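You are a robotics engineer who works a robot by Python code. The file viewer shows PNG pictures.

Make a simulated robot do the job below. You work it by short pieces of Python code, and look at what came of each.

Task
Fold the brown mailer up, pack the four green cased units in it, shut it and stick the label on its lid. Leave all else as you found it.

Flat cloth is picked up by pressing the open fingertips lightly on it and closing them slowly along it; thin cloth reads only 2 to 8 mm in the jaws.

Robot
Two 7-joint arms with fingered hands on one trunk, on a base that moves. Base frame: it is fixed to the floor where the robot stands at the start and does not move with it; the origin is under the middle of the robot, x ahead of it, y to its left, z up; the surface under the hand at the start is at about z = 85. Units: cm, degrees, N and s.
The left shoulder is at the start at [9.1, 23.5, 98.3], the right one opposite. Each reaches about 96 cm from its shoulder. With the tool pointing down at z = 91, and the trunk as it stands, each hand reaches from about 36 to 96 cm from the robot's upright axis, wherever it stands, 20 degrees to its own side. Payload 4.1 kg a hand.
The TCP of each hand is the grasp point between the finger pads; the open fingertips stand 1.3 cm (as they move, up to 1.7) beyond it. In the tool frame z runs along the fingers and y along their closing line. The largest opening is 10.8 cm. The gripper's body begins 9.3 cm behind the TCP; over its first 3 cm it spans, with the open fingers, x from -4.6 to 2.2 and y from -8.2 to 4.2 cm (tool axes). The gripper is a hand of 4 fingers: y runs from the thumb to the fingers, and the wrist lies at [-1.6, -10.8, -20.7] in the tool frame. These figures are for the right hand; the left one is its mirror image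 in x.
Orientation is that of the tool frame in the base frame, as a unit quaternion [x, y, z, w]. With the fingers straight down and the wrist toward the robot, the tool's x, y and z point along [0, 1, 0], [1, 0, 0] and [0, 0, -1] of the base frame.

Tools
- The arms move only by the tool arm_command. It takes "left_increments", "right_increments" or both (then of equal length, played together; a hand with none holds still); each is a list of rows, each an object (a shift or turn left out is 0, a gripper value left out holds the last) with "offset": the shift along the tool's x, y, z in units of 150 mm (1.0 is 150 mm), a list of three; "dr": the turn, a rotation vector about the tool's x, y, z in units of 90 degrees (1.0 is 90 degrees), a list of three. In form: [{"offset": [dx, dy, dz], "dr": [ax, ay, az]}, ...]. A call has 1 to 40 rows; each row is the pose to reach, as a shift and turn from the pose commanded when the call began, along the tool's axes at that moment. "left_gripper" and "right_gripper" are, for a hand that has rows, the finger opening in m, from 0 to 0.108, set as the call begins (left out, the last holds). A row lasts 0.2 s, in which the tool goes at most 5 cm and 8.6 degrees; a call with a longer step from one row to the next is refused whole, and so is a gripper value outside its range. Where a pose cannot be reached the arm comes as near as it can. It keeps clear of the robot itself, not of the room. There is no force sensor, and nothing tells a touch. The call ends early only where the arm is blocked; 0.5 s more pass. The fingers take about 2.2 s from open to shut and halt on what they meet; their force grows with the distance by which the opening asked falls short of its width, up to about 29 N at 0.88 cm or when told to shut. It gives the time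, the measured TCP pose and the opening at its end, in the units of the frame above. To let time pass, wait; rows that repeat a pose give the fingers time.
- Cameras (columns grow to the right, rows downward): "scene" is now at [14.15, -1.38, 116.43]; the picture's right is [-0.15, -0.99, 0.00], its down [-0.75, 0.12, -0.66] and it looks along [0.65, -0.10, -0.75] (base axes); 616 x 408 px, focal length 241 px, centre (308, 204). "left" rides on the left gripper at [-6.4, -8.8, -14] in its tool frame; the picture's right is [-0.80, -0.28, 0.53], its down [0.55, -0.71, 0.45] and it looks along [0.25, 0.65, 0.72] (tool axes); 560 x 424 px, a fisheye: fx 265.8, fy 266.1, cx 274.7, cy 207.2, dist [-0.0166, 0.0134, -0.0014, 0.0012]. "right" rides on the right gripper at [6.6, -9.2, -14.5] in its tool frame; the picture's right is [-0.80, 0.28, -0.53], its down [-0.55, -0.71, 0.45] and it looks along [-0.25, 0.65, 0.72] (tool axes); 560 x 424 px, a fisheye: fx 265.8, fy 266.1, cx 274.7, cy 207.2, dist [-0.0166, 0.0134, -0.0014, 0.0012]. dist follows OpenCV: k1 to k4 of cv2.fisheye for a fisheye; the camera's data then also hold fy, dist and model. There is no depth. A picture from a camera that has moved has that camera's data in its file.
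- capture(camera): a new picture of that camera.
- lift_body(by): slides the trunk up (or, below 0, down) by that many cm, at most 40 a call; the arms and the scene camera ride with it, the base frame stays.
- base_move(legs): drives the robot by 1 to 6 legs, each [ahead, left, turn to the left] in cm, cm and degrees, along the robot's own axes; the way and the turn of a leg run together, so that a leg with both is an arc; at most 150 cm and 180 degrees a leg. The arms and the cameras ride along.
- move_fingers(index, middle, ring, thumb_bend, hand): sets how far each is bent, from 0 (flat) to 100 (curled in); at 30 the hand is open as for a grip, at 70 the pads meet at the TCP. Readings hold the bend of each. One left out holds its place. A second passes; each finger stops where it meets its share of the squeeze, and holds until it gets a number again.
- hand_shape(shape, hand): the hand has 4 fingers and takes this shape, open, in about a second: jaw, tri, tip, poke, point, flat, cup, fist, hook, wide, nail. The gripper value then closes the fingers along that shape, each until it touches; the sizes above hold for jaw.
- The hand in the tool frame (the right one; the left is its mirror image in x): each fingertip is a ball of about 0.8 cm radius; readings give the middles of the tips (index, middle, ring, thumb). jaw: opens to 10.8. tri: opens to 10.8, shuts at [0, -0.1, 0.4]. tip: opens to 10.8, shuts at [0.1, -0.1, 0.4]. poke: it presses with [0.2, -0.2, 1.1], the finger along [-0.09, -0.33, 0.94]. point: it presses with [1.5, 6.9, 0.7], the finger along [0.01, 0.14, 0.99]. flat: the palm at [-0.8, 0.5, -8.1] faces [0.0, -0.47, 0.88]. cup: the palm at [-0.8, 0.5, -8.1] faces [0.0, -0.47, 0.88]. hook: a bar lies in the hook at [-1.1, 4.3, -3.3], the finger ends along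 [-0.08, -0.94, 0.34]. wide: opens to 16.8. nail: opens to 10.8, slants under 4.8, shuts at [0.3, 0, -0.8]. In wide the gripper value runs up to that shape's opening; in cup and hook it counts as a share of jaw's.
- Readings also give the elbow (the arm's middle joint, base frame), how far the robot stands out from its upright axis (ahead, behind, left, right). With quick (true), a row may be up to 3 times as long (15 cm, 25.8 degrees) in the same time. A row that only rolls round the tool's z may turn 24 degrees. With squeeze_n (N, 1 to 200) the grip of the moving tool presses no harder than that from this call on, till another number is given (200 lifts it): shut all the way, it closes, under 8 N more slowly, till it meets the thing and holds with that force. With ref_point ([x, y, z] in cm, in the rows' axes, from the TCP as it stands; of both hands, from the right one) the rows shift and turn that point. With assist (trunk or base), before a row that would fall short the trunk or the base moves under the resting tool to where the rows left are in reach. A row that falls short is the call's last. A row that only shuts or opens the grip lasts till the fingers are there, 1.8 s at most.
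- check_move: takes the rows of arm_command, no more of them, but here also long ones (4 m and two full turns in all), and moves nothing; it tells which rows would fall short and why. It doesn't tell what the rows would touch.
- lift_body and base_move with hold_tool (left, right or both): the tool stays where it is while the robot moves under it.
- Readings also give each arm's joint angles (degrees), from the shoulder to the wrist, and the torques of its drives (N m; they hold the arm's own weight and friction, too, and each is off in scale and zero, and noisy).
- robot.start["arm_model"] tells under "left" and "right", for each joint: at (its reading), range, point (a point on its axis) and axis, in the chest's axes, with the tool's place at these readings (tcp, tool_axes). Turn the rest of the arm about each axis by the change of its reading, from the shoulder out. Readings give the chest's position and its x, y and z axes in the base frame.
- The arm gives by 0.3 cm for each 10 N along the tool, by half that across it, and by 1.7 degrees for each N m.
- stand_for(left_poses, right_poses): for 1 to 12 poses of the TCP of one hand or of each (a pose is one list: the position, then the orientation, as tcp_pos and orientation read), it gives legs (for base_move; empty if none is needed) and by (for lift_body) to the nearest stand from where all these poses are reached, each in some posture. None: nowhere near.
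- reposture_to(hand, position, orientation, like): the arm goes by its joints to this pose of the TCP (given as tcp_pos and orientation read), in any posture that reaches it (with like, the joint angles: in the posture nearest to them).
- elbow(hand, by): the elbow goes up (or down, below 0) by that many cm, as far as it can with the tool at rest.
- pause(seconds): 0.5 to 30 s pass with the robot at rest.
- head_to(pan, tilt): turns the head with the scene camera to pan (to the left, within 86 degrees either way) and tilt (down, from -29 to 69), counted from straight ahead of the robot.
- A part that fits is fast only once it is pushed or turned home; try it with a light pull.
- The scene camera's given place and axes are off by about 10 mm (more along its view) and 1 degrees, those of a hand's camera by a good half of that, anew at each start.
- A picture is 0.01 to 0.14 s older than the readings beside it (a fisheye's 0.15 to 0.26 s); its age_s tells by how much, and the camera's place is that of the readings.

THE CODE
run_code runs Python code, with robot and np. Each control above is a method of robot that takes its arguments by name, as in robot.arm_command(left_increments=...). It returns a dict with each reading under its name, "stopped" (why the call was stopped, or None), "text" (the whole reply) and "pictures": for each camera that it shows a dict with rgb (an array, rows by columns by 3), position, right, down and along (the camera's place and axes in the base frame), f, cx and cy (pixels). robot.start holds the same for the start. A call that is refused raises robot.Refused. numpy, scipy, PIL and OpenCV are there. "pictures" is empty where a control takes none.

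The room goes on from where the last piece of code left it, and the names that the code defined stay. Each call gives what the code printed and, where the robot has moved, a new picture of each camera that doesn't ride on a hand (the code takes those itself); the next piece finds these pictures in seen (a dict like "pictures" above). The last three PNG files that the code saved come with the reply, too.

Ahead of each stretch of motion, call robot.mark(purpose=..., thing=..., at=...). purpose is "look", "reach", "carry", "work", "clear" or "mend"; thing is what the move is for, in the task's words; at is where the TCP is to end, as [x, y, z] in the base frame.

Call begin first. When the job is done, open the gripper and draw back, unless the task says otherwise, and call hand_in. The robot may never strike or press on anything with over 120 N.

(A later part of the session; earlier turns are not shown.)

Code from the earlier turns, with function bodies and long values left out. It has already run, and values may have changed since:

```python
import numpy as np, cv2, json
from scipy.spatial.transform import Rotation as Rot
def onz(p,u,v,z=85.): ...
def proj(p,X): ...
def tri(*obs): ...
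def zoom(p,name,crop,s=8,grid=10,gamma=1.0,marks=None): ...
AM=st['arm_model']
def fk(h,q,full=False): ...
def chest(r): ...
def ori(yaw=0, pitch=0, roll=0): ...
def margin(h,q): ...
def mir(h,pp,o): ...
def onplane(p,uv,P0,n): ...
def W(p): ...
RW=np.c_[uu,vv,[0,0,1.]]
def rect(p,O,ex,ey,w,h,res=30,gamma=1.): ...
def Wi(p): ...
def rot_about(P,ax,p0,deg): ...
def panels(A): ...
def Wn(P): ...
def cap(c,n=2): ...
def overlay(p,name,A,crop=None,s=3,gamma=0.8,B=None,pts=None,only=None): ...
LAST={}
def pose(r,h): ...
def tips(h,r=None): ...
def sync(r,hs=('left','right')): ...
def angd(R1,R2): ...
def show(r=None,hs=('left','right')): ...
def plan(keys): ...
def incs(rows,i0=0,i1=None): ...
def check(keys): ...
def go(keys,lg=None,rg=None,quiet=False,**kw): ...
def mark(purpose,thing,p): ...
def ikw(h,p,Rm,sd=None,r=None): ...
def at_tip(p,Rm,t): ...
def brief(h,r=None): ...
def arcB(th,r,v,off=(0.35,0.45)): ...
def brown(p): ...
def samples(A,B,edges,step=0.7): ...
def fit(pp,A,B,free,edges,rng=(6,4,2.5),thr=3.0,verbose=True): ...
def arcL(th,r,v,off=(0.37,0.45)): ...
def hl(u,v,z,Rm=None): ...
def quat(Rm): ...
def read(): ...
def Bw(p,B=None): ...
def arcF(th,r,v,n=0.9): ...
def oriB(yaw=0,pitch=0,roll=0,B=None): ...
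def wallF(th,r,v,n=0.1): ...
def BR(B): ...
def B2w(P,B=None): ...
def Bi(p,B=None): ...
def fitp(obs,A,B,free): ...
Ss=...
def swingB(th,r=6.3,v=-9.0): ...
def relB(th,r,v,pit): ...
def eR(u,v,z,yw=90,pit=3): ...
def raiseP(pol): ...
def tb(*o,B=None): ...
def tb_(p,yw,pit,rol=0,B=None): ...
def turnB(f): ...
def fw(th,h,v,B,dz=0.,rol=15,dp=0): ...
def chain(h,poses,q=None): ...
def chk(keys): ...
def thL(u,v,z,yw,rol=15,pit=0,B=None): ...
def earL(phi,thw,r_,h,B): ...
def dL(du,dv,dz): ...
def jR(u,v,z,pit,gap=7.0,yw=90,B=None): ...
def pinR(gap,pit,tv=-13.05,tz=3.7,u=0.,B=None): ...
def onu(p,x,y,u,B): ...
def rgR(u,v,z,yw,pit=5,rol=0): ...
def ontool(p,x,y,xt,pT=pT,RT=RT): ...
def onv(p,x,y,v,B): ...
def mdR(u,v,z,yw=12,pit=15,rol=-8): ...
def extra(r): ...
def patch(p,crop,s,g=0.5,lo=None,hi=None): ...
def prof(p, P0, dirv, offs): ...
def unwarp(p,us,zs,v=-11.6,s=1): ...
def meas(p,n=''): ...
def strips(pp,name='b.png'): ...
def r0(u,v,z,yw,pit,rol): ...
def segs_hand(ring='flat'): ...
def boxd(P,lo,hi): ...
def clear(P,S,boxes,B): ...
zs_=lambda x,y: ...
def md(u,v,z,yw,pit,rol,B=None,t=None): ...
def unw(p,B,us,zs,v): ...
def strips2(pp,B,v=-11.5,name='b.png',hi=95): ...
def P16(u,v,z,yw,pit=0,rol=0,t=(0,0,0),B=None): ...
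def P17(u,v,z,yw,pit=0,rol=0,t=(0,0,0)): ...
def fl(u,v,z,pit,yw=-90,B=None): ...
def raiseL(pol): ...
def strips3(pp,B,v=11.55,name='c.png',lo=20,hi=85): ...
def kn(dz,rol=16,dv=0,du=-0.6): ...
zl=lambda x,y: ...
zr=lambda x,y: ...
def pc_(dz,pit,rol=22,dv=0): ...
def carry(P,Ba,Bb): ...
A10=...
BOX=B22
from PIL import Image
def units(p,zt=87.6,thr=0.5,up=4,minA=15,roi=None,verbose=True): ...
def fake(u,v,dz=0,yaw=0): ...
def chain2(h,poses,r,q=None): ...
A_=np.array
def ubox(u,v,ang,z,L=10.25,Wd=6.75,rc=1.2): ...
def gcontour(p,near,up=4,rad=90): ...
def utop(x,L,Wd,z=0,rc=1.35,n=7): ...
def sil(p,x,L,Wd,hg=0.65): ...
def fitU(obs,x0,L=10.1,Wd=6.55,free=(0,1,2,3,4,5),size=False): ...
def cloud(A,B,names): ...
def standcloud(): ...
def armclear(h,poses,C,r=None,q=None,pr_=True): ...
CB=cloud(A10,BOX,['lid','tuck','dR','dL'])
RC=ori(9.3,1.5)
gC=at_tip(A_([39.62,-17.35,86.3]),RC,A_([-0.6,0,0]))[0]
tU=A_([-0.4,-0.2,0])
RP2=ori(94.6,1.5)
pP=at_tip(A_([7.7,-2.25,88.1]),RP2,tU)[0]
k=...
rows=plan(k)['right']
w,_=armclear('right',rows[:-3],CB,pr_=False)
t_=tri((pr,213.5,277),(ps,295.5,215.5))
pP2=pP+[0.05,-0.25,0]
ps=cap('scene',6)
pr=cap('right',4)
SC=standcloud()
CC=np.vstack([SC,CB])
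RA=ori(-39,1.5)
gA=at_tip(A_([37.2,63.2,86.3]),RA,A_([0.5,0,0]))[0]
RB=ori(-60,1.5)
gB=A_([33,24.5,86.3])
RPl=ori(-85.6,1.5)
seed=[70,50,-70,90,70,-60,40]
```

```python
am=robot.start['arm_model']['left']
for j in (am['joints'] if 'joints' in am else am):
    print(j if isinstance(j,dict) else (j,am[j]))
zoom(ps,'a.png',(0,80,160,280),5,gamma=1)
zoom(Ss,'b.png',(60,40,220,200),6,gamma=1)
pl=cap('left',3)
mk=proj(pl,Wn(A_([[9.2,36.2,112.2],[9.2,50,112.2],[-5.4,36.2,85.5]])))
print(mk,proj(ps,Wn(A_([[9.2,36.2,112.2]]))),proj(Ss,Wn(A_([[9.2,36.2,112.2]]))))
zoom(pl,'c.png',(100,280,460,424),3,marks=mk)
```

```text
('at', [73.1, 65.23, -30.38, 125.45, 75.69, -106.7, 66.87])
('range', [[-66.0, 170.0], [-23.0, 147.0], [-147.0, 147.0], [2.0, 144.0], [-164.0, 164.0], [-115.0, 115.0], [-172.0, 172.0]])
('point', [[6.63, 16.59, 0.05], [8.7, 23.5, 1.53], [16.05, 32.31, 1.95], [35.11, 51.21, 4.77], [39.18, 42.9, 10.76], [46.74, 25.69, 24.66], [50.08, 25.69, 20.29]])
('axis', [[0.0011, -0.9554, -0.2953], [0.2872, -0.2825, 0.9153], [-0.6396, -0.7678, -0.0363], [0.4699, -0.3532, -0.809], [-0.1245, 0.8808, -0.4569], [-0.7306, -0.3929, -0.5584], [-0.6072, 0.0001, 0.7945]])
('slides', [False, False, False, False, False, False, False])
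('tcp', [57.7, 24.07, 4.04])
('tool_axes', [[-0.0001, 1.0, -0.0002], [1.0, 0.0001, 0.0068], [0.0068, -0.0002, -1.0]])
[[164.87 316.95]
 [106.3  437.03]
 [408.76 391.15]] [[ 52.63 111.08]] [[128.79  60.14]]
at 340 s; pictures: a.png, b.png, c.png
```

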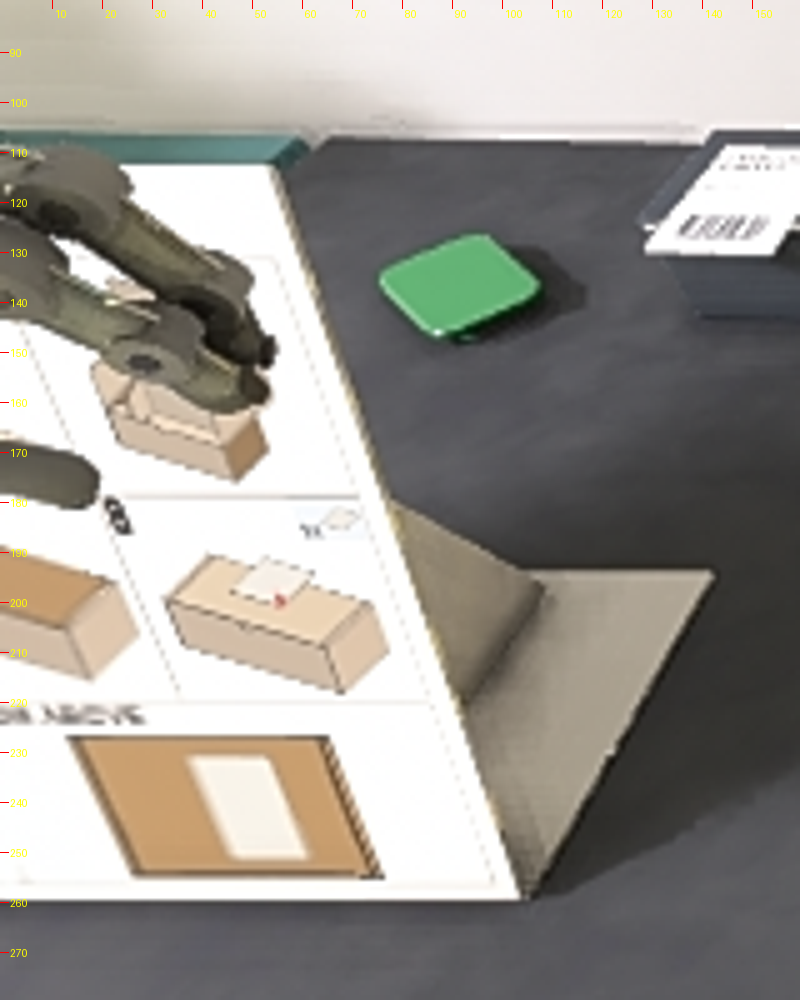

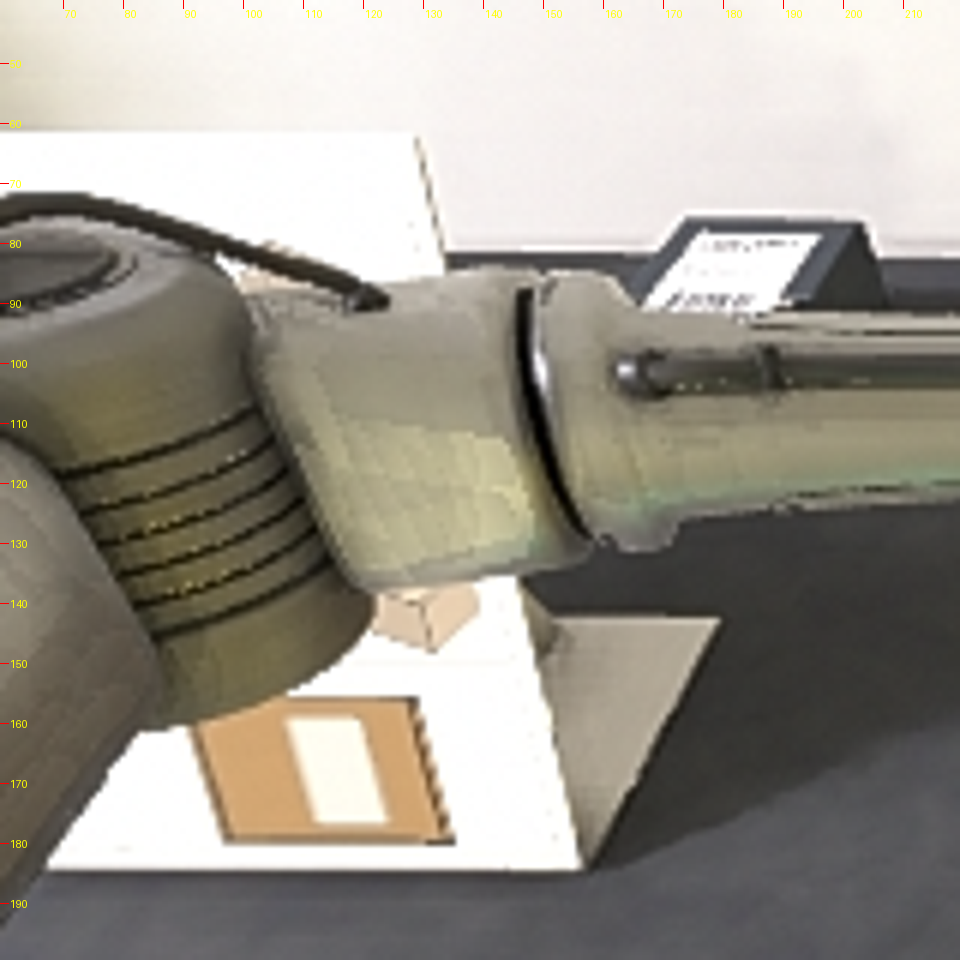

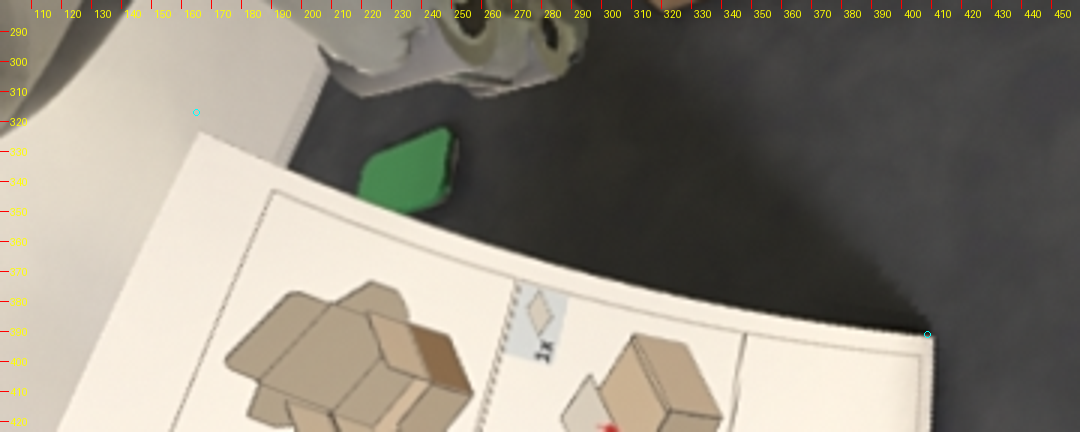

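```python
t_=tri((pl,166,323),(ps,53.5,112),(Ss,128.7,61));print(Wi(t_[0]),t_[1:])
def ike(h,p,Rm,ze,q0,r,iters=120):
    cp,cR=chest(r);pc=cR.T@(W(p)-cp);Rt=cR.T@RW@Rm
    lo,hi=np.array(AM[h]['range']).T;q=np.array(q0,float)
    for it in range(iters):
        pt,Rc,pj,ax=fk(h,q,True)
        e=np.r_[pc-pt,20*Rot.from_matrix(Rt@Rc.T).as_rotvec()]
        J=np.r_[np.cross(ax,pt-pj).T,20*ax.T]
        Ji=J.T@np.linalg.inv(J@J.T+1*np.eye(6))
        je=np.zeros(7);je[:3]=np.cross(ax[:3],pj[3]-pj[:3])[:,2]
        nv=np.linalg.svd(J)[2][-1];g=je@nv
        dq=Ji@e+nv*np.clip((ze-cp[2]-pj[3][2])*g/(g*g+8),-.08,.08)*(it<iters-15)
        n=np.abs(dq).max()
        if n>0.3: dq*=0.3/n
        q=np.clip(q+np.degrees(dq),lo+2,hi-2)
    pt,Rc,pj,ax=fk(h,q,True)
    return q,np.linalg.norm(pc-pt),np.array([Wi(cp+cR@x) for x in pj])
def clr(pj,C):
    d=lambda X:np.linalg.norm(np.atleast_2d(X)[:,None]-C[None],axis=2).min()
    return np.round([d(np.linspace(pj[4],pj[5],14))-4.3,d(np.linspace(pj[3],pj[4],4))-7.5,d(np.linspace(pj[5],pj[6],4))-5],1)
for u0,v0,dz in [(-40,20,14),(-36,20,14),(-36,20,22),(-32,20,16),(-32,20,24),(-33,28,20),(-33,10,20)]:
    print((u0,v0,dz));fr=fake(u0,v0,dz)
    for nm,P in [('A',(gA,RA)),('B',(gB,RB)),('box',(A_([7.3,-2.3,89.5]),RPl))]:
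        q,e,pj=ike('left',*P,150,seed,fr)
        print('  ',nm,q.round(),round(e,2),pj[3].round(),clr(pj,CC))
```

```text
[  9.55  36.6  111.79] ([0.11, 0.03, 0.08],)
(-40, 20, 14)
   A [  70.   45. -105.   34.  162.  -39.  -71.] 0.0 [  2.  62. 125.] [ 4.3  1.9 15.6]
   B [  88.   23. -122.   63.  162.  -14.  -54.] 0.0 [  7.  46. 131.] [ 8.5  7.  14.7]
   box [  94.    8. -125.   83.  -17.   -1.  119.] 0.0 [  7.  35. 132.] [5.8 7.1 3.8]
(-36, 20, 14)
   A [  72.   55. -109.   54.  162.  -28.  -69.] 0.0 [  4.  67. 129.] [ 6.4  4.6 15.6]
   B [  82.   34. -123.   81.   50.   -1.   48.] 0.0 [ 10.  53. 129.] [ 6.9  3.8 14.7]
   box [  99.    5. -125.   83.  -58.   -1.  166.] 0.0 [ 10.  32. 134.] [ 5.7 11.5  3.8]
(-36, 20, 22)
   A [  62.   44. -100.   34.  162.  -35.  -77.] 0.0 [  4.  62. 128.] [ 6.4  4.3 15.6]
   B [  74.   27. -121.   71.   67.    0.   28.] 0.0 [  9.  51. 130.] [ 7.1  4.5 14.7]
   box [  87.    1. -127.   73.  -54.   -1.  154.] 0.0 [  9.  32. 134.] [ 5.7 10.2  3.8]
(-32, 20, 16)
   A [  71.   59. -110.   65.  162.  -21.  -70.] 0.0 [  6.  69. 131.] [ 8.1  6.6 15.6]
   B [  77.   36. -121.   81.    8.   -1.   85.] 0.0 [ 13.  56. 128.] [ 8.3  5.1 14.7]
   box [ 105.   -3. -134.   87.  -51.  -12.  170.] 0.0 [ 12.  26. 138.] [ 5.6 10.7  3.8]
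(-32, 20, 24)
   A [  60.   50. -101.   48.  162.  -26.  -77.] 0.0 [  6.  66. 131.] [ 8.1  6.6 15.6]
   B [  67.   31. -116.   72.   22.   -1.   65.] 0.0 [ 11.  54. 129.] [ 7.2  4.  14.7]
   box [  93.   -7. -137.   76.  -56.  -11.  170.] 0.0 [ 11.  27. 138.] [ 5.6 10.8  3.8]
(-33, 28, 20)
   A [  72.   50. -114.   66.  162.  -13.  -65.] 0.0 [  8.  73. 133.] [ 9.4  8.3 15.6]
   B [  75.   23. -122.   69.   13.   -1.   84.] 0.0 [ 13.  56. 128.] [ 8.3  5.1 14.7]
   box [  93.  -10. -129.   68.  -39.   -1.  151.] 0.0 [  9.  33. 133.] [ 5.7 10.   3.8]
(-33, 10, 20)
   A [ 54.  47. -74.  22. 142. -50. -81.] 0.0 [  5.  55. 124.] [ 4.3  1.4 15.6]
   B [  72.   43. -117.   84.   60.   -1.   25.] 0.0 [ 10.  51. 131.] [ 7.1  4.5 14.7]
   box [ 100.    3. -143.   93.  -59.  -21.  170.] 0.0 [ 13.  21. 140.] [ 5.4 10.   3.8]
at 340 s; pictures: none, as the robot has not moved
```

```python
kx=[{'R':(pP2+[0,0,-0.1],RP2),'n':3},{'R':(pP2+[0,0,4.5],RP2),'s':2.5},{'R':(pP2+[-0.6,-2,10],ori(90))},{'R':(A_([6,-22,100]),ori(60))},{'R':(A_([11,-31,102]),ori(30))}]
rows=plan(kx)['right']
w,q_=armclear('right',rows[7:],CB,pr_=False);print(w,chk(kx),q_.round())
armclear('right',rows[-1:],CB,fake(-33,22,20),q_)
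if w.min()>1.5:
    mark('clear','green unit 2',A_([11,-31,102]))
    r=go(kx,rg=8.8)
    ps=cap('scene',6)
    units(ps,88.6)
    zoom(ps,'a.png',(200,60,420,260),5,gamma=0.7)
```

```text
[13.15  9.58 18.48  3.98] OK [ 57.  81. -51. 138.  67. -63.  47.]
r [ 11. -31. 102.] [ 19. 106. -59. 119. 101. -12. -18.] e 0.0 0.0 elb [-23. -39. 146.] fore/wrist/cam/hand [26.8 21.4 22.6  8.1]
t 344.6 stopped None
right jaw p [ 10.97 -31.15 102.09] err [-0.03 -0.15  0.09] ang 0.3 gap 8.87 bend [38.0, 38.0, 38.0, 36.0]
   tips [[15.0, -27.86, 101.66], [15.86, -29.4, 101.7], [16.85, -30.94, 102.04], [6.77, -34.23, 101.68]] 
   q [69.1, 85.4, -66.4, 139.5, 66.1, -55.4, 50.2] tq [15.76, 7.26, 9.67, -1.85, -1.34, 0.42, -0.14] elbow [-18. -66. 124.]
  unit at u 34.80 v 60.60  L 10.12 W 6.51 long-axis 51.2 px [ 92. 137.]
  unit at u 7.70 v -2.52  L 10.26 W 6.72 long-axis 4.0 px [284. 208.]
at 345 s; pictures: scene, a.png
```

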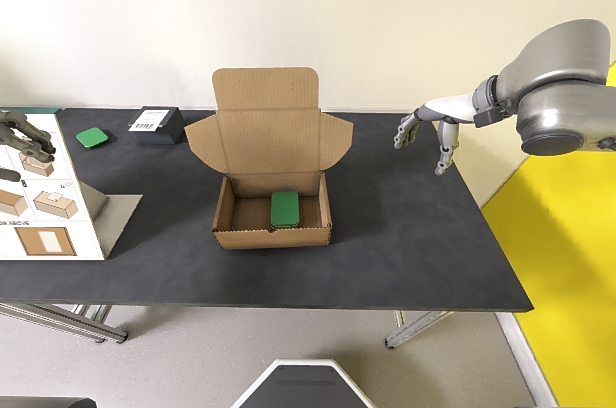

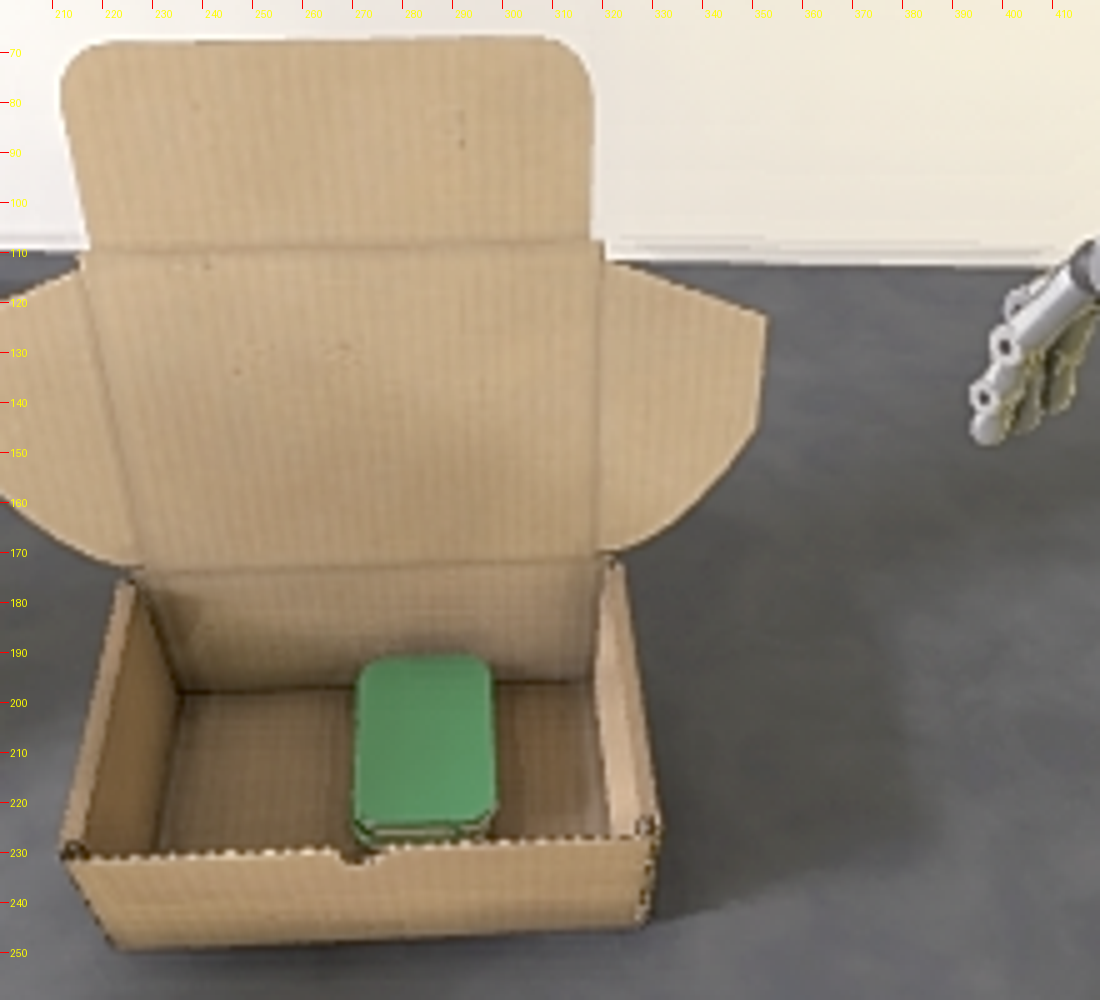

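```python
print(r['trunk travel left (down, up)'],r['chest position'])
mark('reach','green unit (left, outer)',A_([7,62,131.]))
r=robot.lift_body(by=20,hold_tool='right');sync(r);print(r['stopped'],r['text'][:200]);show(r)
if not r['stopped']:
    r=robot.base_move(legs=[[10,30,0]],hold_tool='right');sync(r)
    print(r['stopped'],r['text'][:200],Wi(A_([*r['robot x, y, heading'][:2],0])),r['robot x, y, heading'],r['chest position']);show(r)
ps=cap('scene',4);pl=cap('left',3)
units(ps,86.8)
overlay(ps,'a.png',A10,(0,0,616,408),2,B=BOX)
Image.fromarray(pl['rgb']).resize((1120,848),Image.LANCZOS).save('b.png')
```

```text
[-68.0, 26.0] [-3.88, -5.74, 117.17]
None time_s: 347.9
left_tcp_pos: [40.17, 28.5, 131.53]
left_orientation: [0.971, 0.094, 0.055, 0.213]
left_finger_gap: 5.35
left_shape: fingers
left_bend: [45.0, 46.0, 100.0, 51.0]
left_fingertips: [[-0.78
t 347.9 stopped None
left fingers p [ -3.98  32.13 131.53] err [0. 0. 0.] ang 0.0 gap 5.35 bend [45.0, 46.0, 100.0, 51.0]
   tips [[-3.47, 28.18, 132.76], [-1.87, 28.89, 132.93], [-3.07, 36.55, 137.41], [-4.44, 34.42, 130.19]] 
   q [-29.0, 83.2, 36.2, 108.3, -35.4, 70.1, 108.4] tq [3.48, 16.01, 9.1, 0.12, 1.51, -0.59, -0.04] elbow [-42.  54. 135.]
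right jaw p [ 10.95 -31.18 102.07] err [0. 0. 0.] ang 0.0 gap 8.87 bend [38.0, 38.0, 38.0, 36.0]
   tips [[14.97, -27.89, 101.64], [15.83, -29.42, 101.68], [16.82, -30.97, 102.03], [6.75, -34.27, 101.66]] 
   q [46.4, 73.3, -75.5, 129.6, 30.7, -46.2, 57.8] tq [14.86, 10.07, 9.25, 1.46, -1.21, 0.49, -0.08] elbow [-17. -65. 131.]
None time_s: 354.9
left_tcp_pos: [54.01, 56.38, 131.51]
left_orientation: [0.971, 0.093, 0.054, 0.212]
left_finger_gap: 5.35
left_shape: fingers
left_bend: [45.0, 46.0, 100.0, 51.0]
left_fingertips: [[-0.7 [-33.32  21.45   0.  ] [9.63, 22.01, -8.1] [9.97, 22.08, 137.05]
t 354.9 stopped None
left fingers p [  5.84  61.66 131.51] err [0. 0. 0.] ang 0.0 gap 5.35 bend [45.0, 46.0, 100.0, 51.0]
   tips [[6.34, 57.72, 132.73], [7.95, 58.41, 132.9], [6.77, 66.08, 137.39], [5.39, 63.96, 130.17]] 
   q [-28.8, 83.4, 36.0, 108.1, -35.2, 70.0, 108.3] tq [4.66, 17.08, 9.62, 0.16, 1.66, -0.35, 0.03] elbow [-32.  84. 135.]
right jaw p [ 10.75 -31.46 102.23] err [0. 0. 0.] ang 0.0 gap 8.87 bend [38.0, 38.0, 38.0, 36.0]
   tips [[14.78, -28.17, 101.81], [15.64, -29.7, 101.85], [16.63, -31.25, 102.19], [6.56, -34.55, 101.81]] 
   q [49.2, 107.4, -90.0, 119.9, 103.7, -9.8, -21.7] tq [8.82, 14.46, 8.11, -1.54, -0.54, 0.62, -0.08] elbow [-22. -39. 147.]
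  unit at u 37.37 v 63.49  L 10.45 W 6.88 long-axis 51.1 px [193. 200.]
  unit at u 35.08 v 23.49  L 10.45 W 6.87 long-axis 12.9 px [302. 207.]
  unit at u 8.47 v -2.97  L 10.75 W 7.15 long-axis 5.2 px [390. 281.]
at 355 s; pictures: scene, a.png, b.png
```

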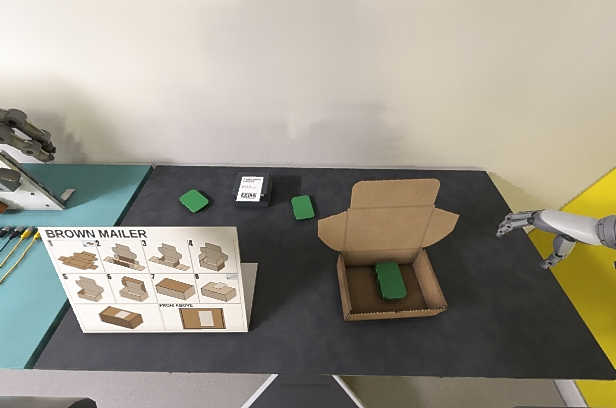

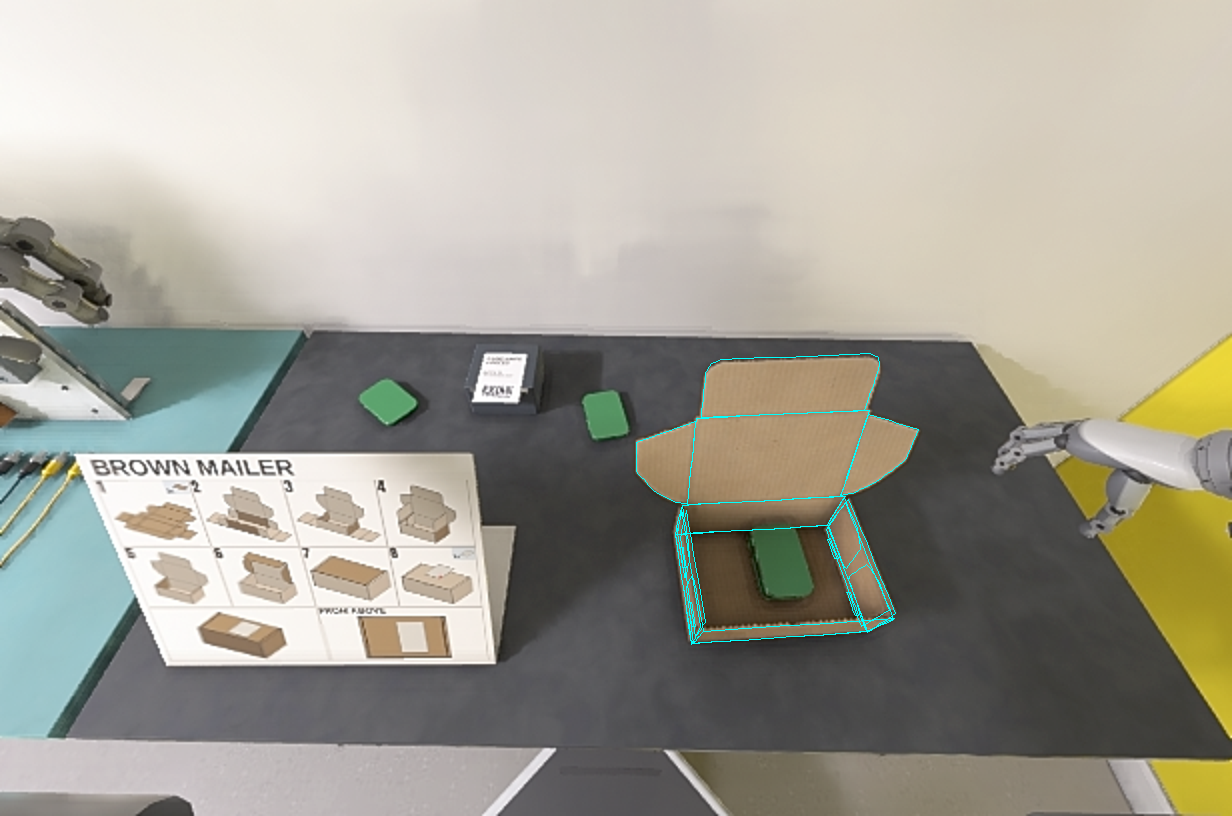

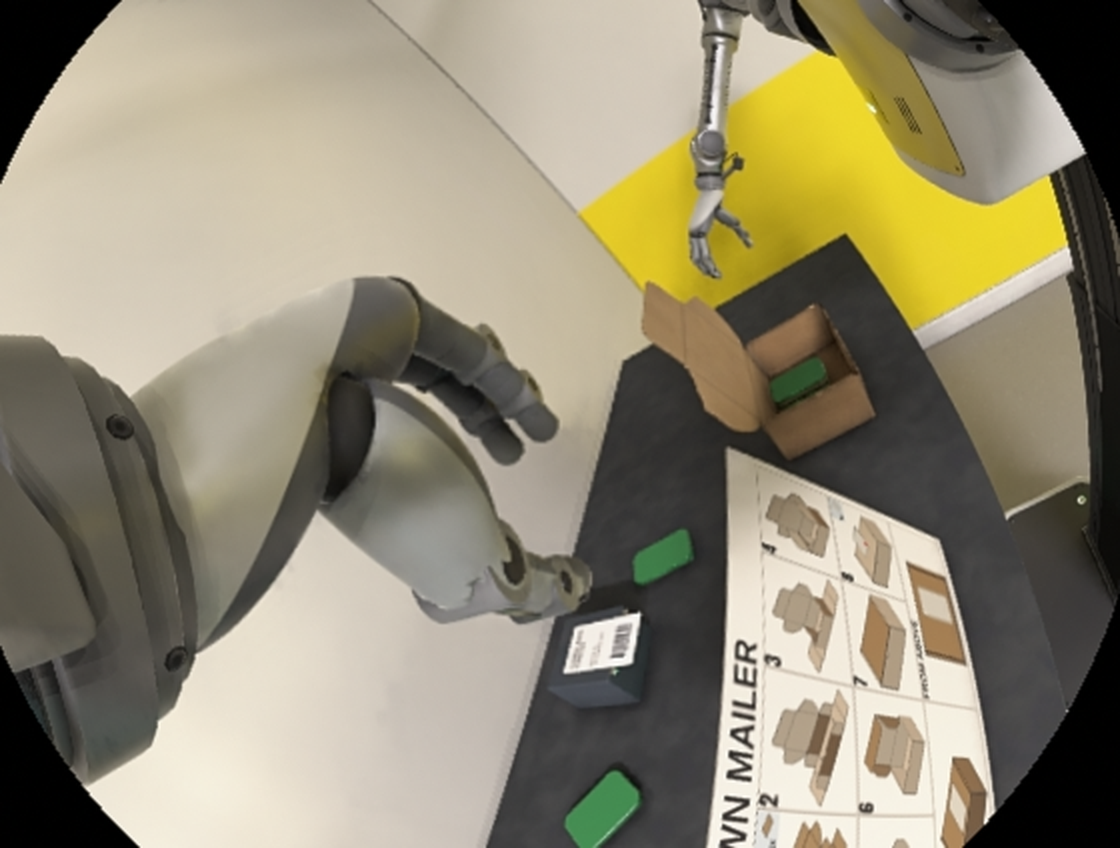

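```python
def standcloud():
    s,v=np.meshgrid(np.linspace(0,1,22),np.linspace(36.4,80,30))
    return np.c_[(-5.4+15*s).ravel(),v.ravel(),(85.5+26.4*s).ravel()]
SC=standcloud()
DC=A_([[u,v,93.] for u in np.linspace(34,47,7) for v in np.linspace(35.5,48,7)])
CC=np.vstack([SC,CB,DC])
RA=ori(-39,1.5);gA=at_tip(A_([37.4,63.5,86.3]),RA,A_([0.5,0,0]))[0]
r0_=LAST['r'];cp,cR=chest(r0_)
def jpath(h,q0,q1,C,n=12):
    sx=1 if h=='right' else -1
    for f in np.linspace(0,1,n):
        q=np.array(q0)*(1-f)+f*np.array(q1)
        pt,Rc,pj,ax=fk(h,q,True);pj=A_([Wi(cp+cR@x) for x in pj]);p=Wi(cp+cR@pt);Rm=RW.T@cR@Rc
        cam=p+Rm@A_([6.6*sx,-9.2,-14.5])
        print(round(f,2),p.round(),'elb',pj[3].round(),clr(pj,C),'tcp/cam',np.linalg.norm(C-p,axis=1).min().round(),np.linalg.norm(C-cam,axis=1).min().round())
for z,ze in [(86.3,128),(92,130),(104,135),(112,138)]:
    q,e,pj=ike('left',A_([gA[0],gA[1],z]),RA,ze,seed,r0_);print(z,q.round(),round(e,2),pj[3].round(),clr(pj,CC))
q1,e,pj=ike('left',A_([gA[0]-1,gA[1],106]),RA,136,seed,r0_)
jpath('left',r0_['left_joint angles'],q1,CC)
```

```text
86.3 [ 57.  56. -87.  62. 128. -24. -51.] 0.0 [  2.  71. 128.] [ 4.9  3.1 15.4]
92 [ 55.  62. -79.  73. 110. -27. -33.] 0.0 [ -0.  74. 130.] [ 6.7  5.6 14.7]
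104 [ 57.  72. -69.  86. 101. -37. -20.] 0.0 [ -3.  77. 135.] [13.9 12.7 18.3]
112 [ 61.  76. -64.  90. 101. -45. -17.] 0.0 [ -4.  78. 138.] [19.4 17.3 22.6]
0.0 [  5.  62. 132.] elb [-32.  84. 135.] [30.8 32.4 27.4] tcp/cam 20.0 33.0
0.09 [ 11.  61. 135.] elb [-30.  84. 134.] [28.2 29.4 26.4] tcp/cam 23.0 30.0
0.18 [ 16.  61. 138.] elb [-27.  84. 132.] [25.4 26.5 25.2] tcp/cam 27.0 27.0
0.27 [ 22.  63. 140.] elb [-25.  83. 131.] [22.6 23.5 23. ] tcp/cam 30.0 25.0
0.36 [ 28.  66. 139.] elb [-22.  83. 131.] [19.8 20.7 20.7] tcp/cam 33.0 24.0
0.45 [ 33.  68. 136.] elb [-20.  83. 130.] [17.4 18.1 18.8] tcp/cam 34.0 22.0
0.55 [ 38.  69. 132.] elb [-17.  82. 130.] [15.3 15.8 17.5] tcp/cam 35.0 22.0
0.64 [ 41.  69. 126.] elb [-14.  81. 131.] [14.  14.  16.8] tcp/cam 34.0 21.0
0.73 [ 42.  68. 120.] elb [-11.  81. 131.] [13.3 12.9 16.8] tcp/cam 34.0 20.0
0.82 [ 42.  67. 114.] elb [ -9.  80. 133.] [13.4 12.6 17.2] tcp/cam 28.0 19.0
0.91 [ 40.  65. 109.] elb [ -6.  79. 134.] [14.  13.  17.9] tcp/cam 23.0 18.0
1.0 [ 36.  63. 106.] elb [ -4.  78. 136.] [15.1 14.1 18.5] tcp/cam 20.0 17.0
at 355 s; pictures: none, as the robot has not moved
```

```python
pH=A_([gA[0]-0.3,gA[1],103])
q1,e,pj=ike('left',pH,RA,135,seed,r0_);print(q1.round(),e)
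mark('reach','green unit (left, outer)',gA)
r=robot.reposture_to(hand='left',position=[float(x) for x in W(pH)],orientation=[float(x) for x in quat(RA)],like=[float(x) for x in q1])
sync(r,['left']);print(r['text'][:150]);show(r,['left']);print(pose(r,'left')[1].round(2),RA.round(2))
pl=cap('left',3);ps=cap('scene',2)
units(pl,86.8,up=2,minA=60)
Image.fromarray(pl['rgb']).resize((1120,848),Image.LANCZOS).save('b.png')
```

```text
[ 58.  72. -72.  86. 101. -35. -21.] 2.2469334198890888e-14
time_s: 358.2
left_tcp_pos: [84.71, 53.52, 102.99]
left_orientation: [0.931, 0.365, 0.005, 0.012]
left_finger_gap: 5.38
left_shape: fingers
left_bend:
t 358.2 stopped None
left fingers p [ 36.64  63.11 102.99] err [0. 0. 0.] ang 0.0 gap 5.38 bend [45.0, 46.0, 100.0, 51.0]
   tips [[39.3, 59.93, 102.61], [40.34, 61.34, 102.7], [37.42, 66.02, 109.76], [34.74, 64.99, 102.67]] 
   q [57.7, 72.4, -72.2, 87.2, 101.2, -34.3, -20.6] tq [19.48, 13.04, 10.95, -0.72, -0.63, 0.72, 0.13] elbow [ -3.  77. 135.]
[[ 0.63  0.77  0.02]
 [ 0.78 -0.63 -0.02]
 [ 0.    0.03 -1.  ]] [[ 0.63  0.78  0.02]
 [ 0.78 -0.63 -0.02]
 [ 0.    0.03 -1.  ]]
  unit at u 34.90 v 23.84  L 10.35 W 7.37 long-axis 13.6 px [430.  85.]
  unit at u 37.29 v 63.54  L 10.36 W 6.81 long-axis 51.3 px [342. 300.]
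at 358 s; pictures: scene, b.png
```

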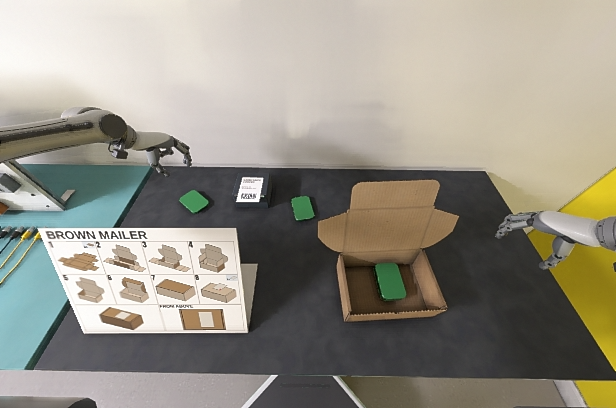

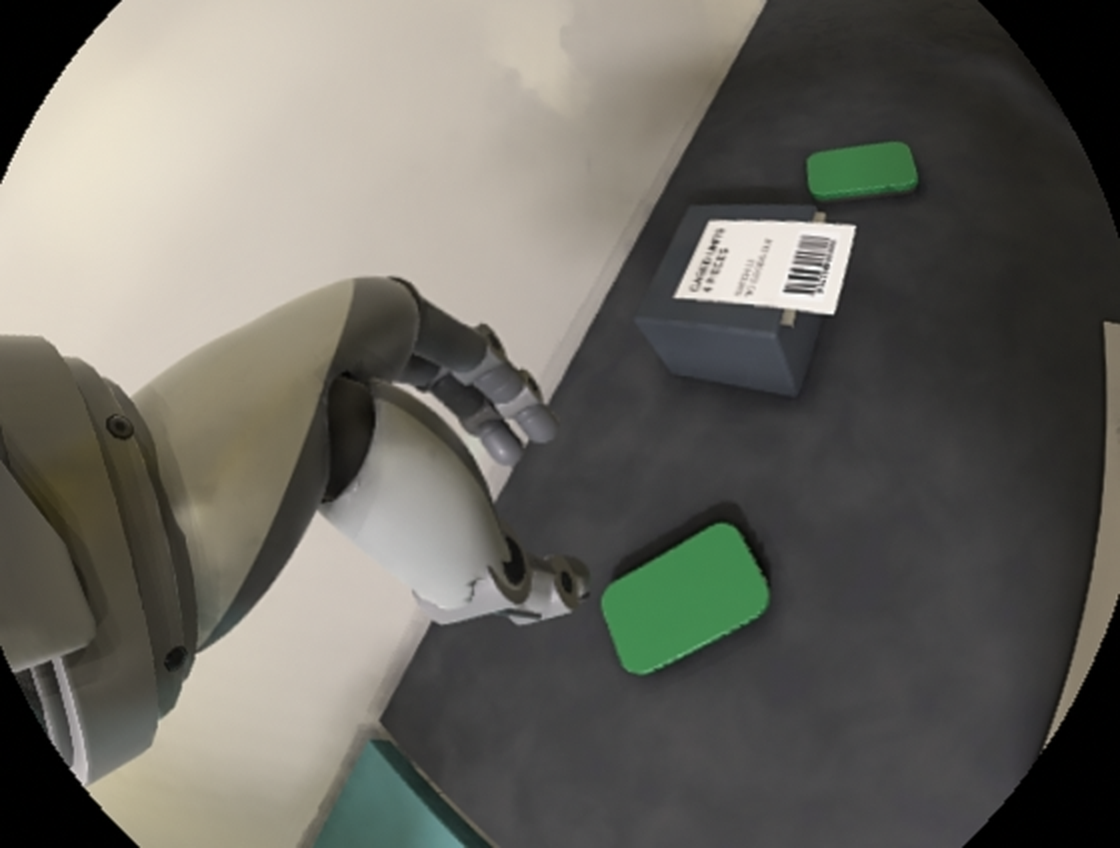

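```python
plA,psA=pl,ps
def realclr(h,r,C):
    cp,cR=chest(r);pj=A_([Wi(cp+cR@x) for x in fk(h,r[h+'_joint angles'],True)[2]]);return clr(pj,C)
RA=ori(-38.8,1.5);gA=at_tip(A_([37.33,63.52,86.2]),RA,A_([0.55,0,0]))[0]
k=[{'L':(gA+[0,0,4.8],RA),'s':2}]
print(chk(k))
r=go(k,lg=8.8)
print(realclr('left',r,CC),r['chest position'])
pl=cap('left',3);plA2=pl
units(pl,86.8,up=2,minA=60)
Image.fromarray(pl['rgb']).resize((1120,848),Image.LANCZOS).save('b.png')
```

```text
OK
t 359.8 stopped None
left jaw p [37.3  63.07 91.12] err [ 0.32 -0.02  0.12] ang 0.5 gap 8.58 bend [38.0, 38.0, 38.0, 38.0]
   tips [[40.86, 59.23, 90.9], [42.0, 60.65, 90.8], [43.07, 61.94, 91.22], [33.64, 66.69, 90.69]] 
   q [50.5, 61.6, -71.5, 73.6, 103.9, -29.5, -31.2] tq [21.24, 15.25, 8.94, 0.71, -0.61, 0.72, 0.01] elbow [ -1.  74. 128.]
[ 5.3  3.8 14.7] [10.34, 21.95, 137.06]
  unit at u 34.54 v 25.46  L 10.00 W 7.48 long-axis 13.8 px [422.  32.]
  unit at u 36.63 v 63.32  L 9.29 W 6.59 long-axis 51.0 px [312. 274.]
  unit at u 51.44 v 94.74  L 9.63 W 2.77 long-axis 51.6 px [118. 418.]
at 360 s; pictures: scene, b.png
```

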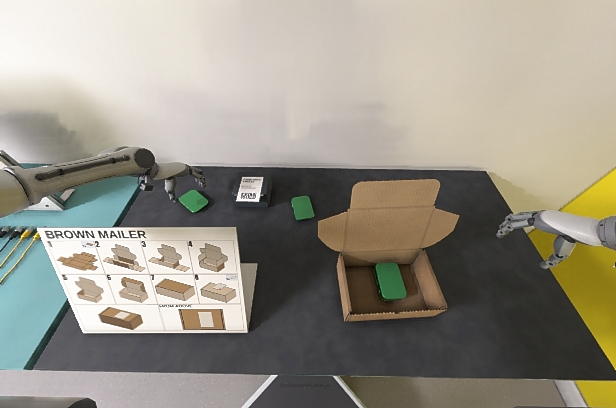

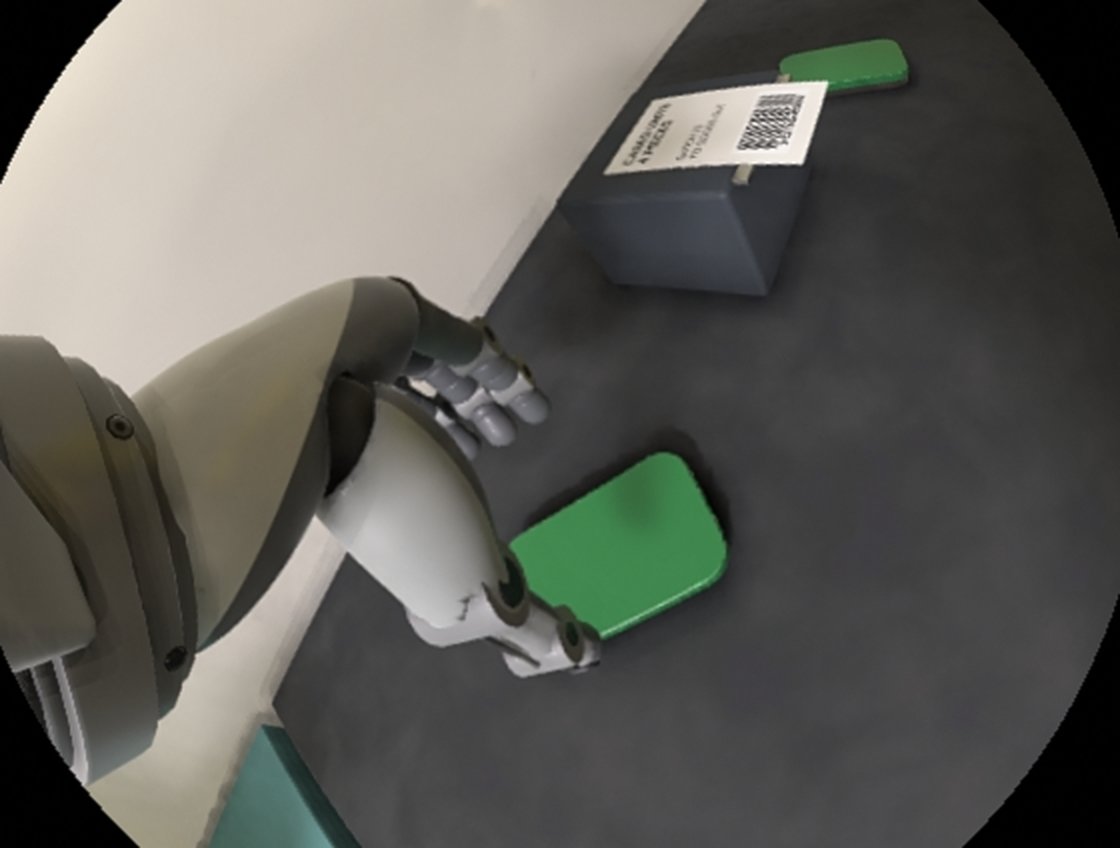

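```python
r=robot.elbow(hand='left',by=3);LAST['r']=r;print(realclr('left',r,CC),r['left_joint angles'],Wi(r['left_elbow']))
gA=at_tip(A_([36.95,63.6,86.2]),RA,A_([0.55,0,0]))[0]
k=[{'L':(gA+[0,0,1.8],RA),'s':2},{'L':(gA,RA),'s':1.0}]
c=chk(k);print(c)
if c=='OK' and realclr('left',r,CC).min()>4.5:
    r=go(k);print(realclr('left',r,CC))
    r=go([{'L':(gA,RA)}],lg=0,squeeze_n=10)
    pl=cap('left',3)
    print(r['left_bend'],r['left_fingertips'])
    units(pl,86.8,up=2,minA=60)
    zoom(pl,'b.png',(160,150,390,380),4,gamma=0.5)
```

```text
[ 7.3  6.3 14.7] [58.0, 62.4, -84.4, 72.8, 115.8, -24.0, -36.4] [  0.64  73.27 130.88]
OK
t 361.9 stopped None
left jaw p [36.92 63.03 86.35] err [ 0.32 -0.15  0.15] ang 0.5 gap 8.58 bend [38.0, 38.0, 38.0, 38.0]
   tips [[40.49, 59.19, 86.12], [41.63, 60.6, 86.02], [42.69, 61.89, 86.44], [33.21, 66.79, 86.08]] 
   q [52.4, 57.1, -79.2, 65.6, 116.2, -25.1, -42.3] tq [19.37, 12.99, 6.34, -1.29, -0.53, 0.53, -0.01] elbow [  1.  72. 127.]
[ 3.7  1.9 15. ]
t 363.4 stopped None
left jaw p [36.95 63.05 86.24] err [ 0.35 -0.12  0.04] ang 0.6 gap 6.3 bend [50.0, 49.0, 49.0, 44.0]
   tips [[39.23, 60.2, 85.92], [40.41, 61.58, 85.92], [41.51, 62.9, 86.27], [33.76, 66.27, 85.82]] 
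   q [52.6, 57.1, -79.6, 65.5, 116.0, -25.1, -42.0] tq [19.28, 13.1, 7.03, 0.34, -0.26, 0.69, 0.03] elbow [  1.  72. 127.]
[50.0, 49.0, 49.0, 44.0] [[-0.81, 3.55, 0.39], [1.0, 3.62, 0.38], [2.72, 3.66, 0.03], [0.54, -4.51, 0.34]]
  unit at u 34.33 v 26.96  L 8.81 W 5.47 long-axis -16.5 px [413.   5.]
  unit at u 33.95 v 61.01  L 6.94 W 2.79 long-axis -56.4 px [312. 250.]
  unit at u 36.82 v 68.67  L 2.03 W 0.45 long-axis 40.5 px [235. 322.]
  unit at u 51.45 v 95.73  L 10.35 W 2.19 long-axis 52.6 px [ 89. 417.]
at 363 s; pictures: scene, b.png
```

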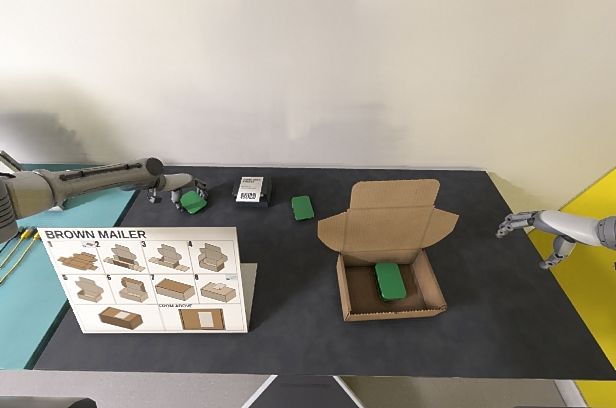

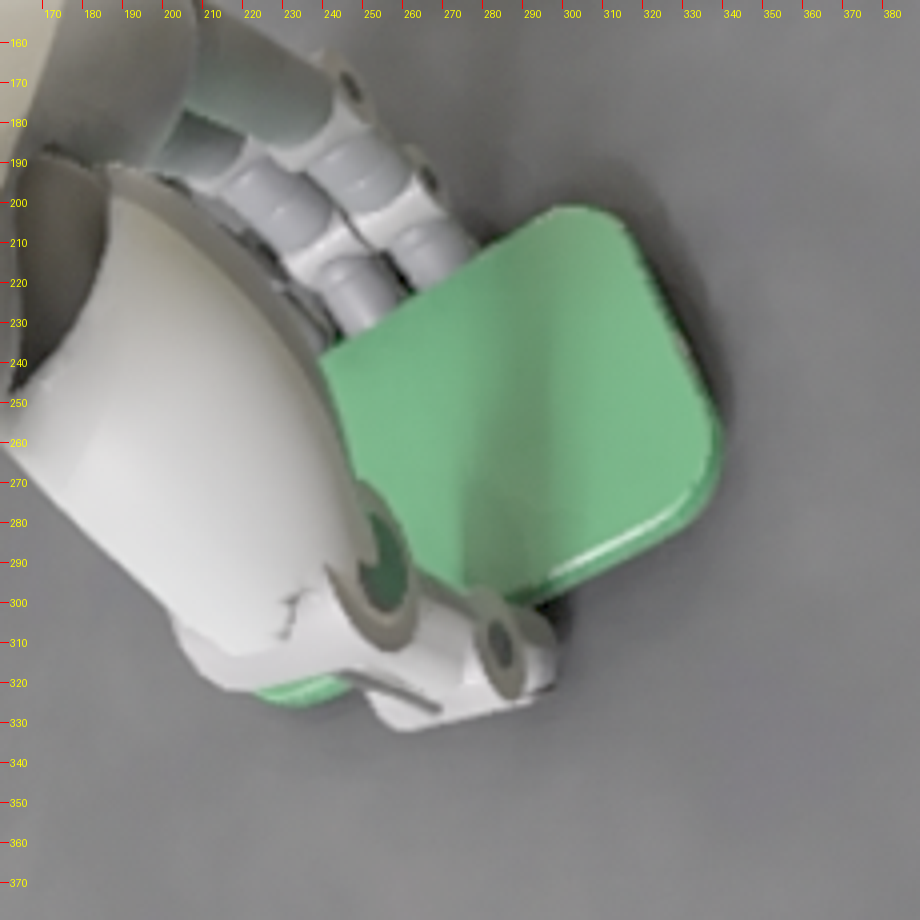

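```python
def pathclr(h,keys,C,step=2,q=None,r=None,show_=True):
    r=r or LAST['r'];q=r[h+'_joint angles'] if q is None else q;rows=plan(keys)[h];W_=[]
    for i,P in enumerate(rows):
        w,q=armclear(h,[P],C,r,q,pr_=False);pj=ikw(h,*P,q,r)[3];c=clr(pj,C);W_.append(np.r_[w,c[:2]])
        if show_ and (i%step==0 or i==len(rows)-1): print(P[0].round(),q.round(),'elb',pj[3].round(),'fore,wr,cam,hand,fore2,elb',W_[-1].round(1))
    return np.min(W_,0).round(1)
tU=A_([0.3,-0.5,0]);RP3=ori(-85.6,1.5)
pP3=at_tip(A_([7.7,-2.5,88.45+0.95]),RP3,tU)[0];print(pP3)
k=[{'L':(gA+[0,0,2.5],RA),'s':1.5},{'L':(A_([35.5,59,99]),ori(-44,1.5))},{'L':(A_([28,36,108]),ori(-62,1.5))},{'L':(A_([14,23,110]),ori(-76,1.5))},{'L':(A_([6.5,10,104]),ori(-84,1.5))},{'L':(pP3+[-0.3,1,8.5],RP3)}]
w=pathclr('left',k+[{'L':(pP3,RP3)}],CC);print(w,chk(k))
```

```text
[ 7.44 -3.02 89.41]
[37. 63. 87.] [ 41.  55. -56.  69.  94. -35. -34.] elb [ -4.  72. 120.] fore,wr,cam,hand,fore2,elb [-0.1 14.6 15.6  9.3 -1.5 -2.6]
[36. 62. 92.] [ 35.  55. -42.  78.  82. -46. -28.] elb [ -5.  73. 120.] fore,wr,cam,hand,fore2,elb [ 0.8 14.1 13.3  7.9  0.2 -1. ]
[36. 59. 99.] [ 36.  58. -38.  88.  81. -52. -22.] elb [ -5.  75. 123.] fore,wr,cam,hand,fore2,elb [ 4.9 15.3 11.7  7.2  4.7  2.7]
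[ 33.  52. 102.] [ 37.  59. -41.  99.  77. -53. -14.] elb [ -5.  75. 124.] fore,wr,cam,hand,fore2,elb [ 6.5 15.2 10.3  7.2  6.5  4.2]
[ 31.  46. 104.] [ 42.  60. -46. 107.  75. -54.  -7.] elb [ -3.  75. 126.] fore,wr,cam,hand,fore2,elb [ 8.5 15.1  9.7  9.7  8.5  5.8]
[ 29.  39. 107.] [ 47.  58. -52. 113.  73. -54.  -1.] elb [ -1.  73. 127.] fore,wr,cam,hand,fore2,elb [10.4 15.1  9.9 12.7 10.4  7.2]
[ 25.  33. 108.] [ 52.  57. -56. 120.  70. -55.   5.] elb [  1.  72. 128.] fore,wr,cam,hand,fore2,elb [11.6 13.6  9.3 12.  11.4  8.2]
[ 20.  28. 109.] [ 54.  54. -61. 128.  65. -56.  12.] elb [  3.  70. 128.] fore,wr,cam,hand,fore2,elb [11.9 11.1  8.9  5.8 11.3  8.1]
[ 14.  23. 110.] [ 57.  50. -65. 135.  60. -58.  19.] elb [  5.  68. 127.] fore,wr,cam,hand,fore2,elb [11.4 10.7 11.5  3.4 11.2  8. ]
[ 11.  18. 108.] [ 58.  42. -72. 134.  53. -59.  24.] elb [  7.  63. 125.] fore,wr,cam,hand,fore2,elb [ 8.6 10.9 13.2  1.4  8.5  5.3]
[  8.  13. 105.] [ 58.  33. -76. 131.  47. -60.  27.] elb [  8.  58. 122.] fore,wr,cam,hand,fore2,elb [ 5.8 11.5 16.6  4.5  5.6  2.4]
[  7.   7. 102.] [ 58.  24. -79. 124.  43. -60.  27.] elb [  9.  52. 119.] fore,wr,cam,hand,fore2,elb [ 3.2  8.7 17.9  5.5  2.9 -0.3]
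[ 7.  1. 99.] [ 57.  15. -81. 113.  42. -58.  25.] elb [  8.  47. 118.] fore,wr,cam,hand,fore2,elb [ 1.4  6.9 16.3  4.7  0.8 -2.4]
[ 7. -2. 95.] [ 55.   9. -83. 103.  40. -55.  21.] elb [  6.  43. 115.] fore,wr,cam,hand,fore2,elb [-0.1  5.5 15.   3.4  1.  -3.8]
[ 7. -3. 89.] [ 48.   6. -83.  95.  38. -51.  14.] elb [  3.  42. 111.] fore,wr,cam,hand,fore2,elb [-0.2  3.7 13.2  2.7  1.6 -3.3]
[-0.7  3.7  8.8  1.4 -1.5 -3.8] OK
at 363 s; pictures: scene
```

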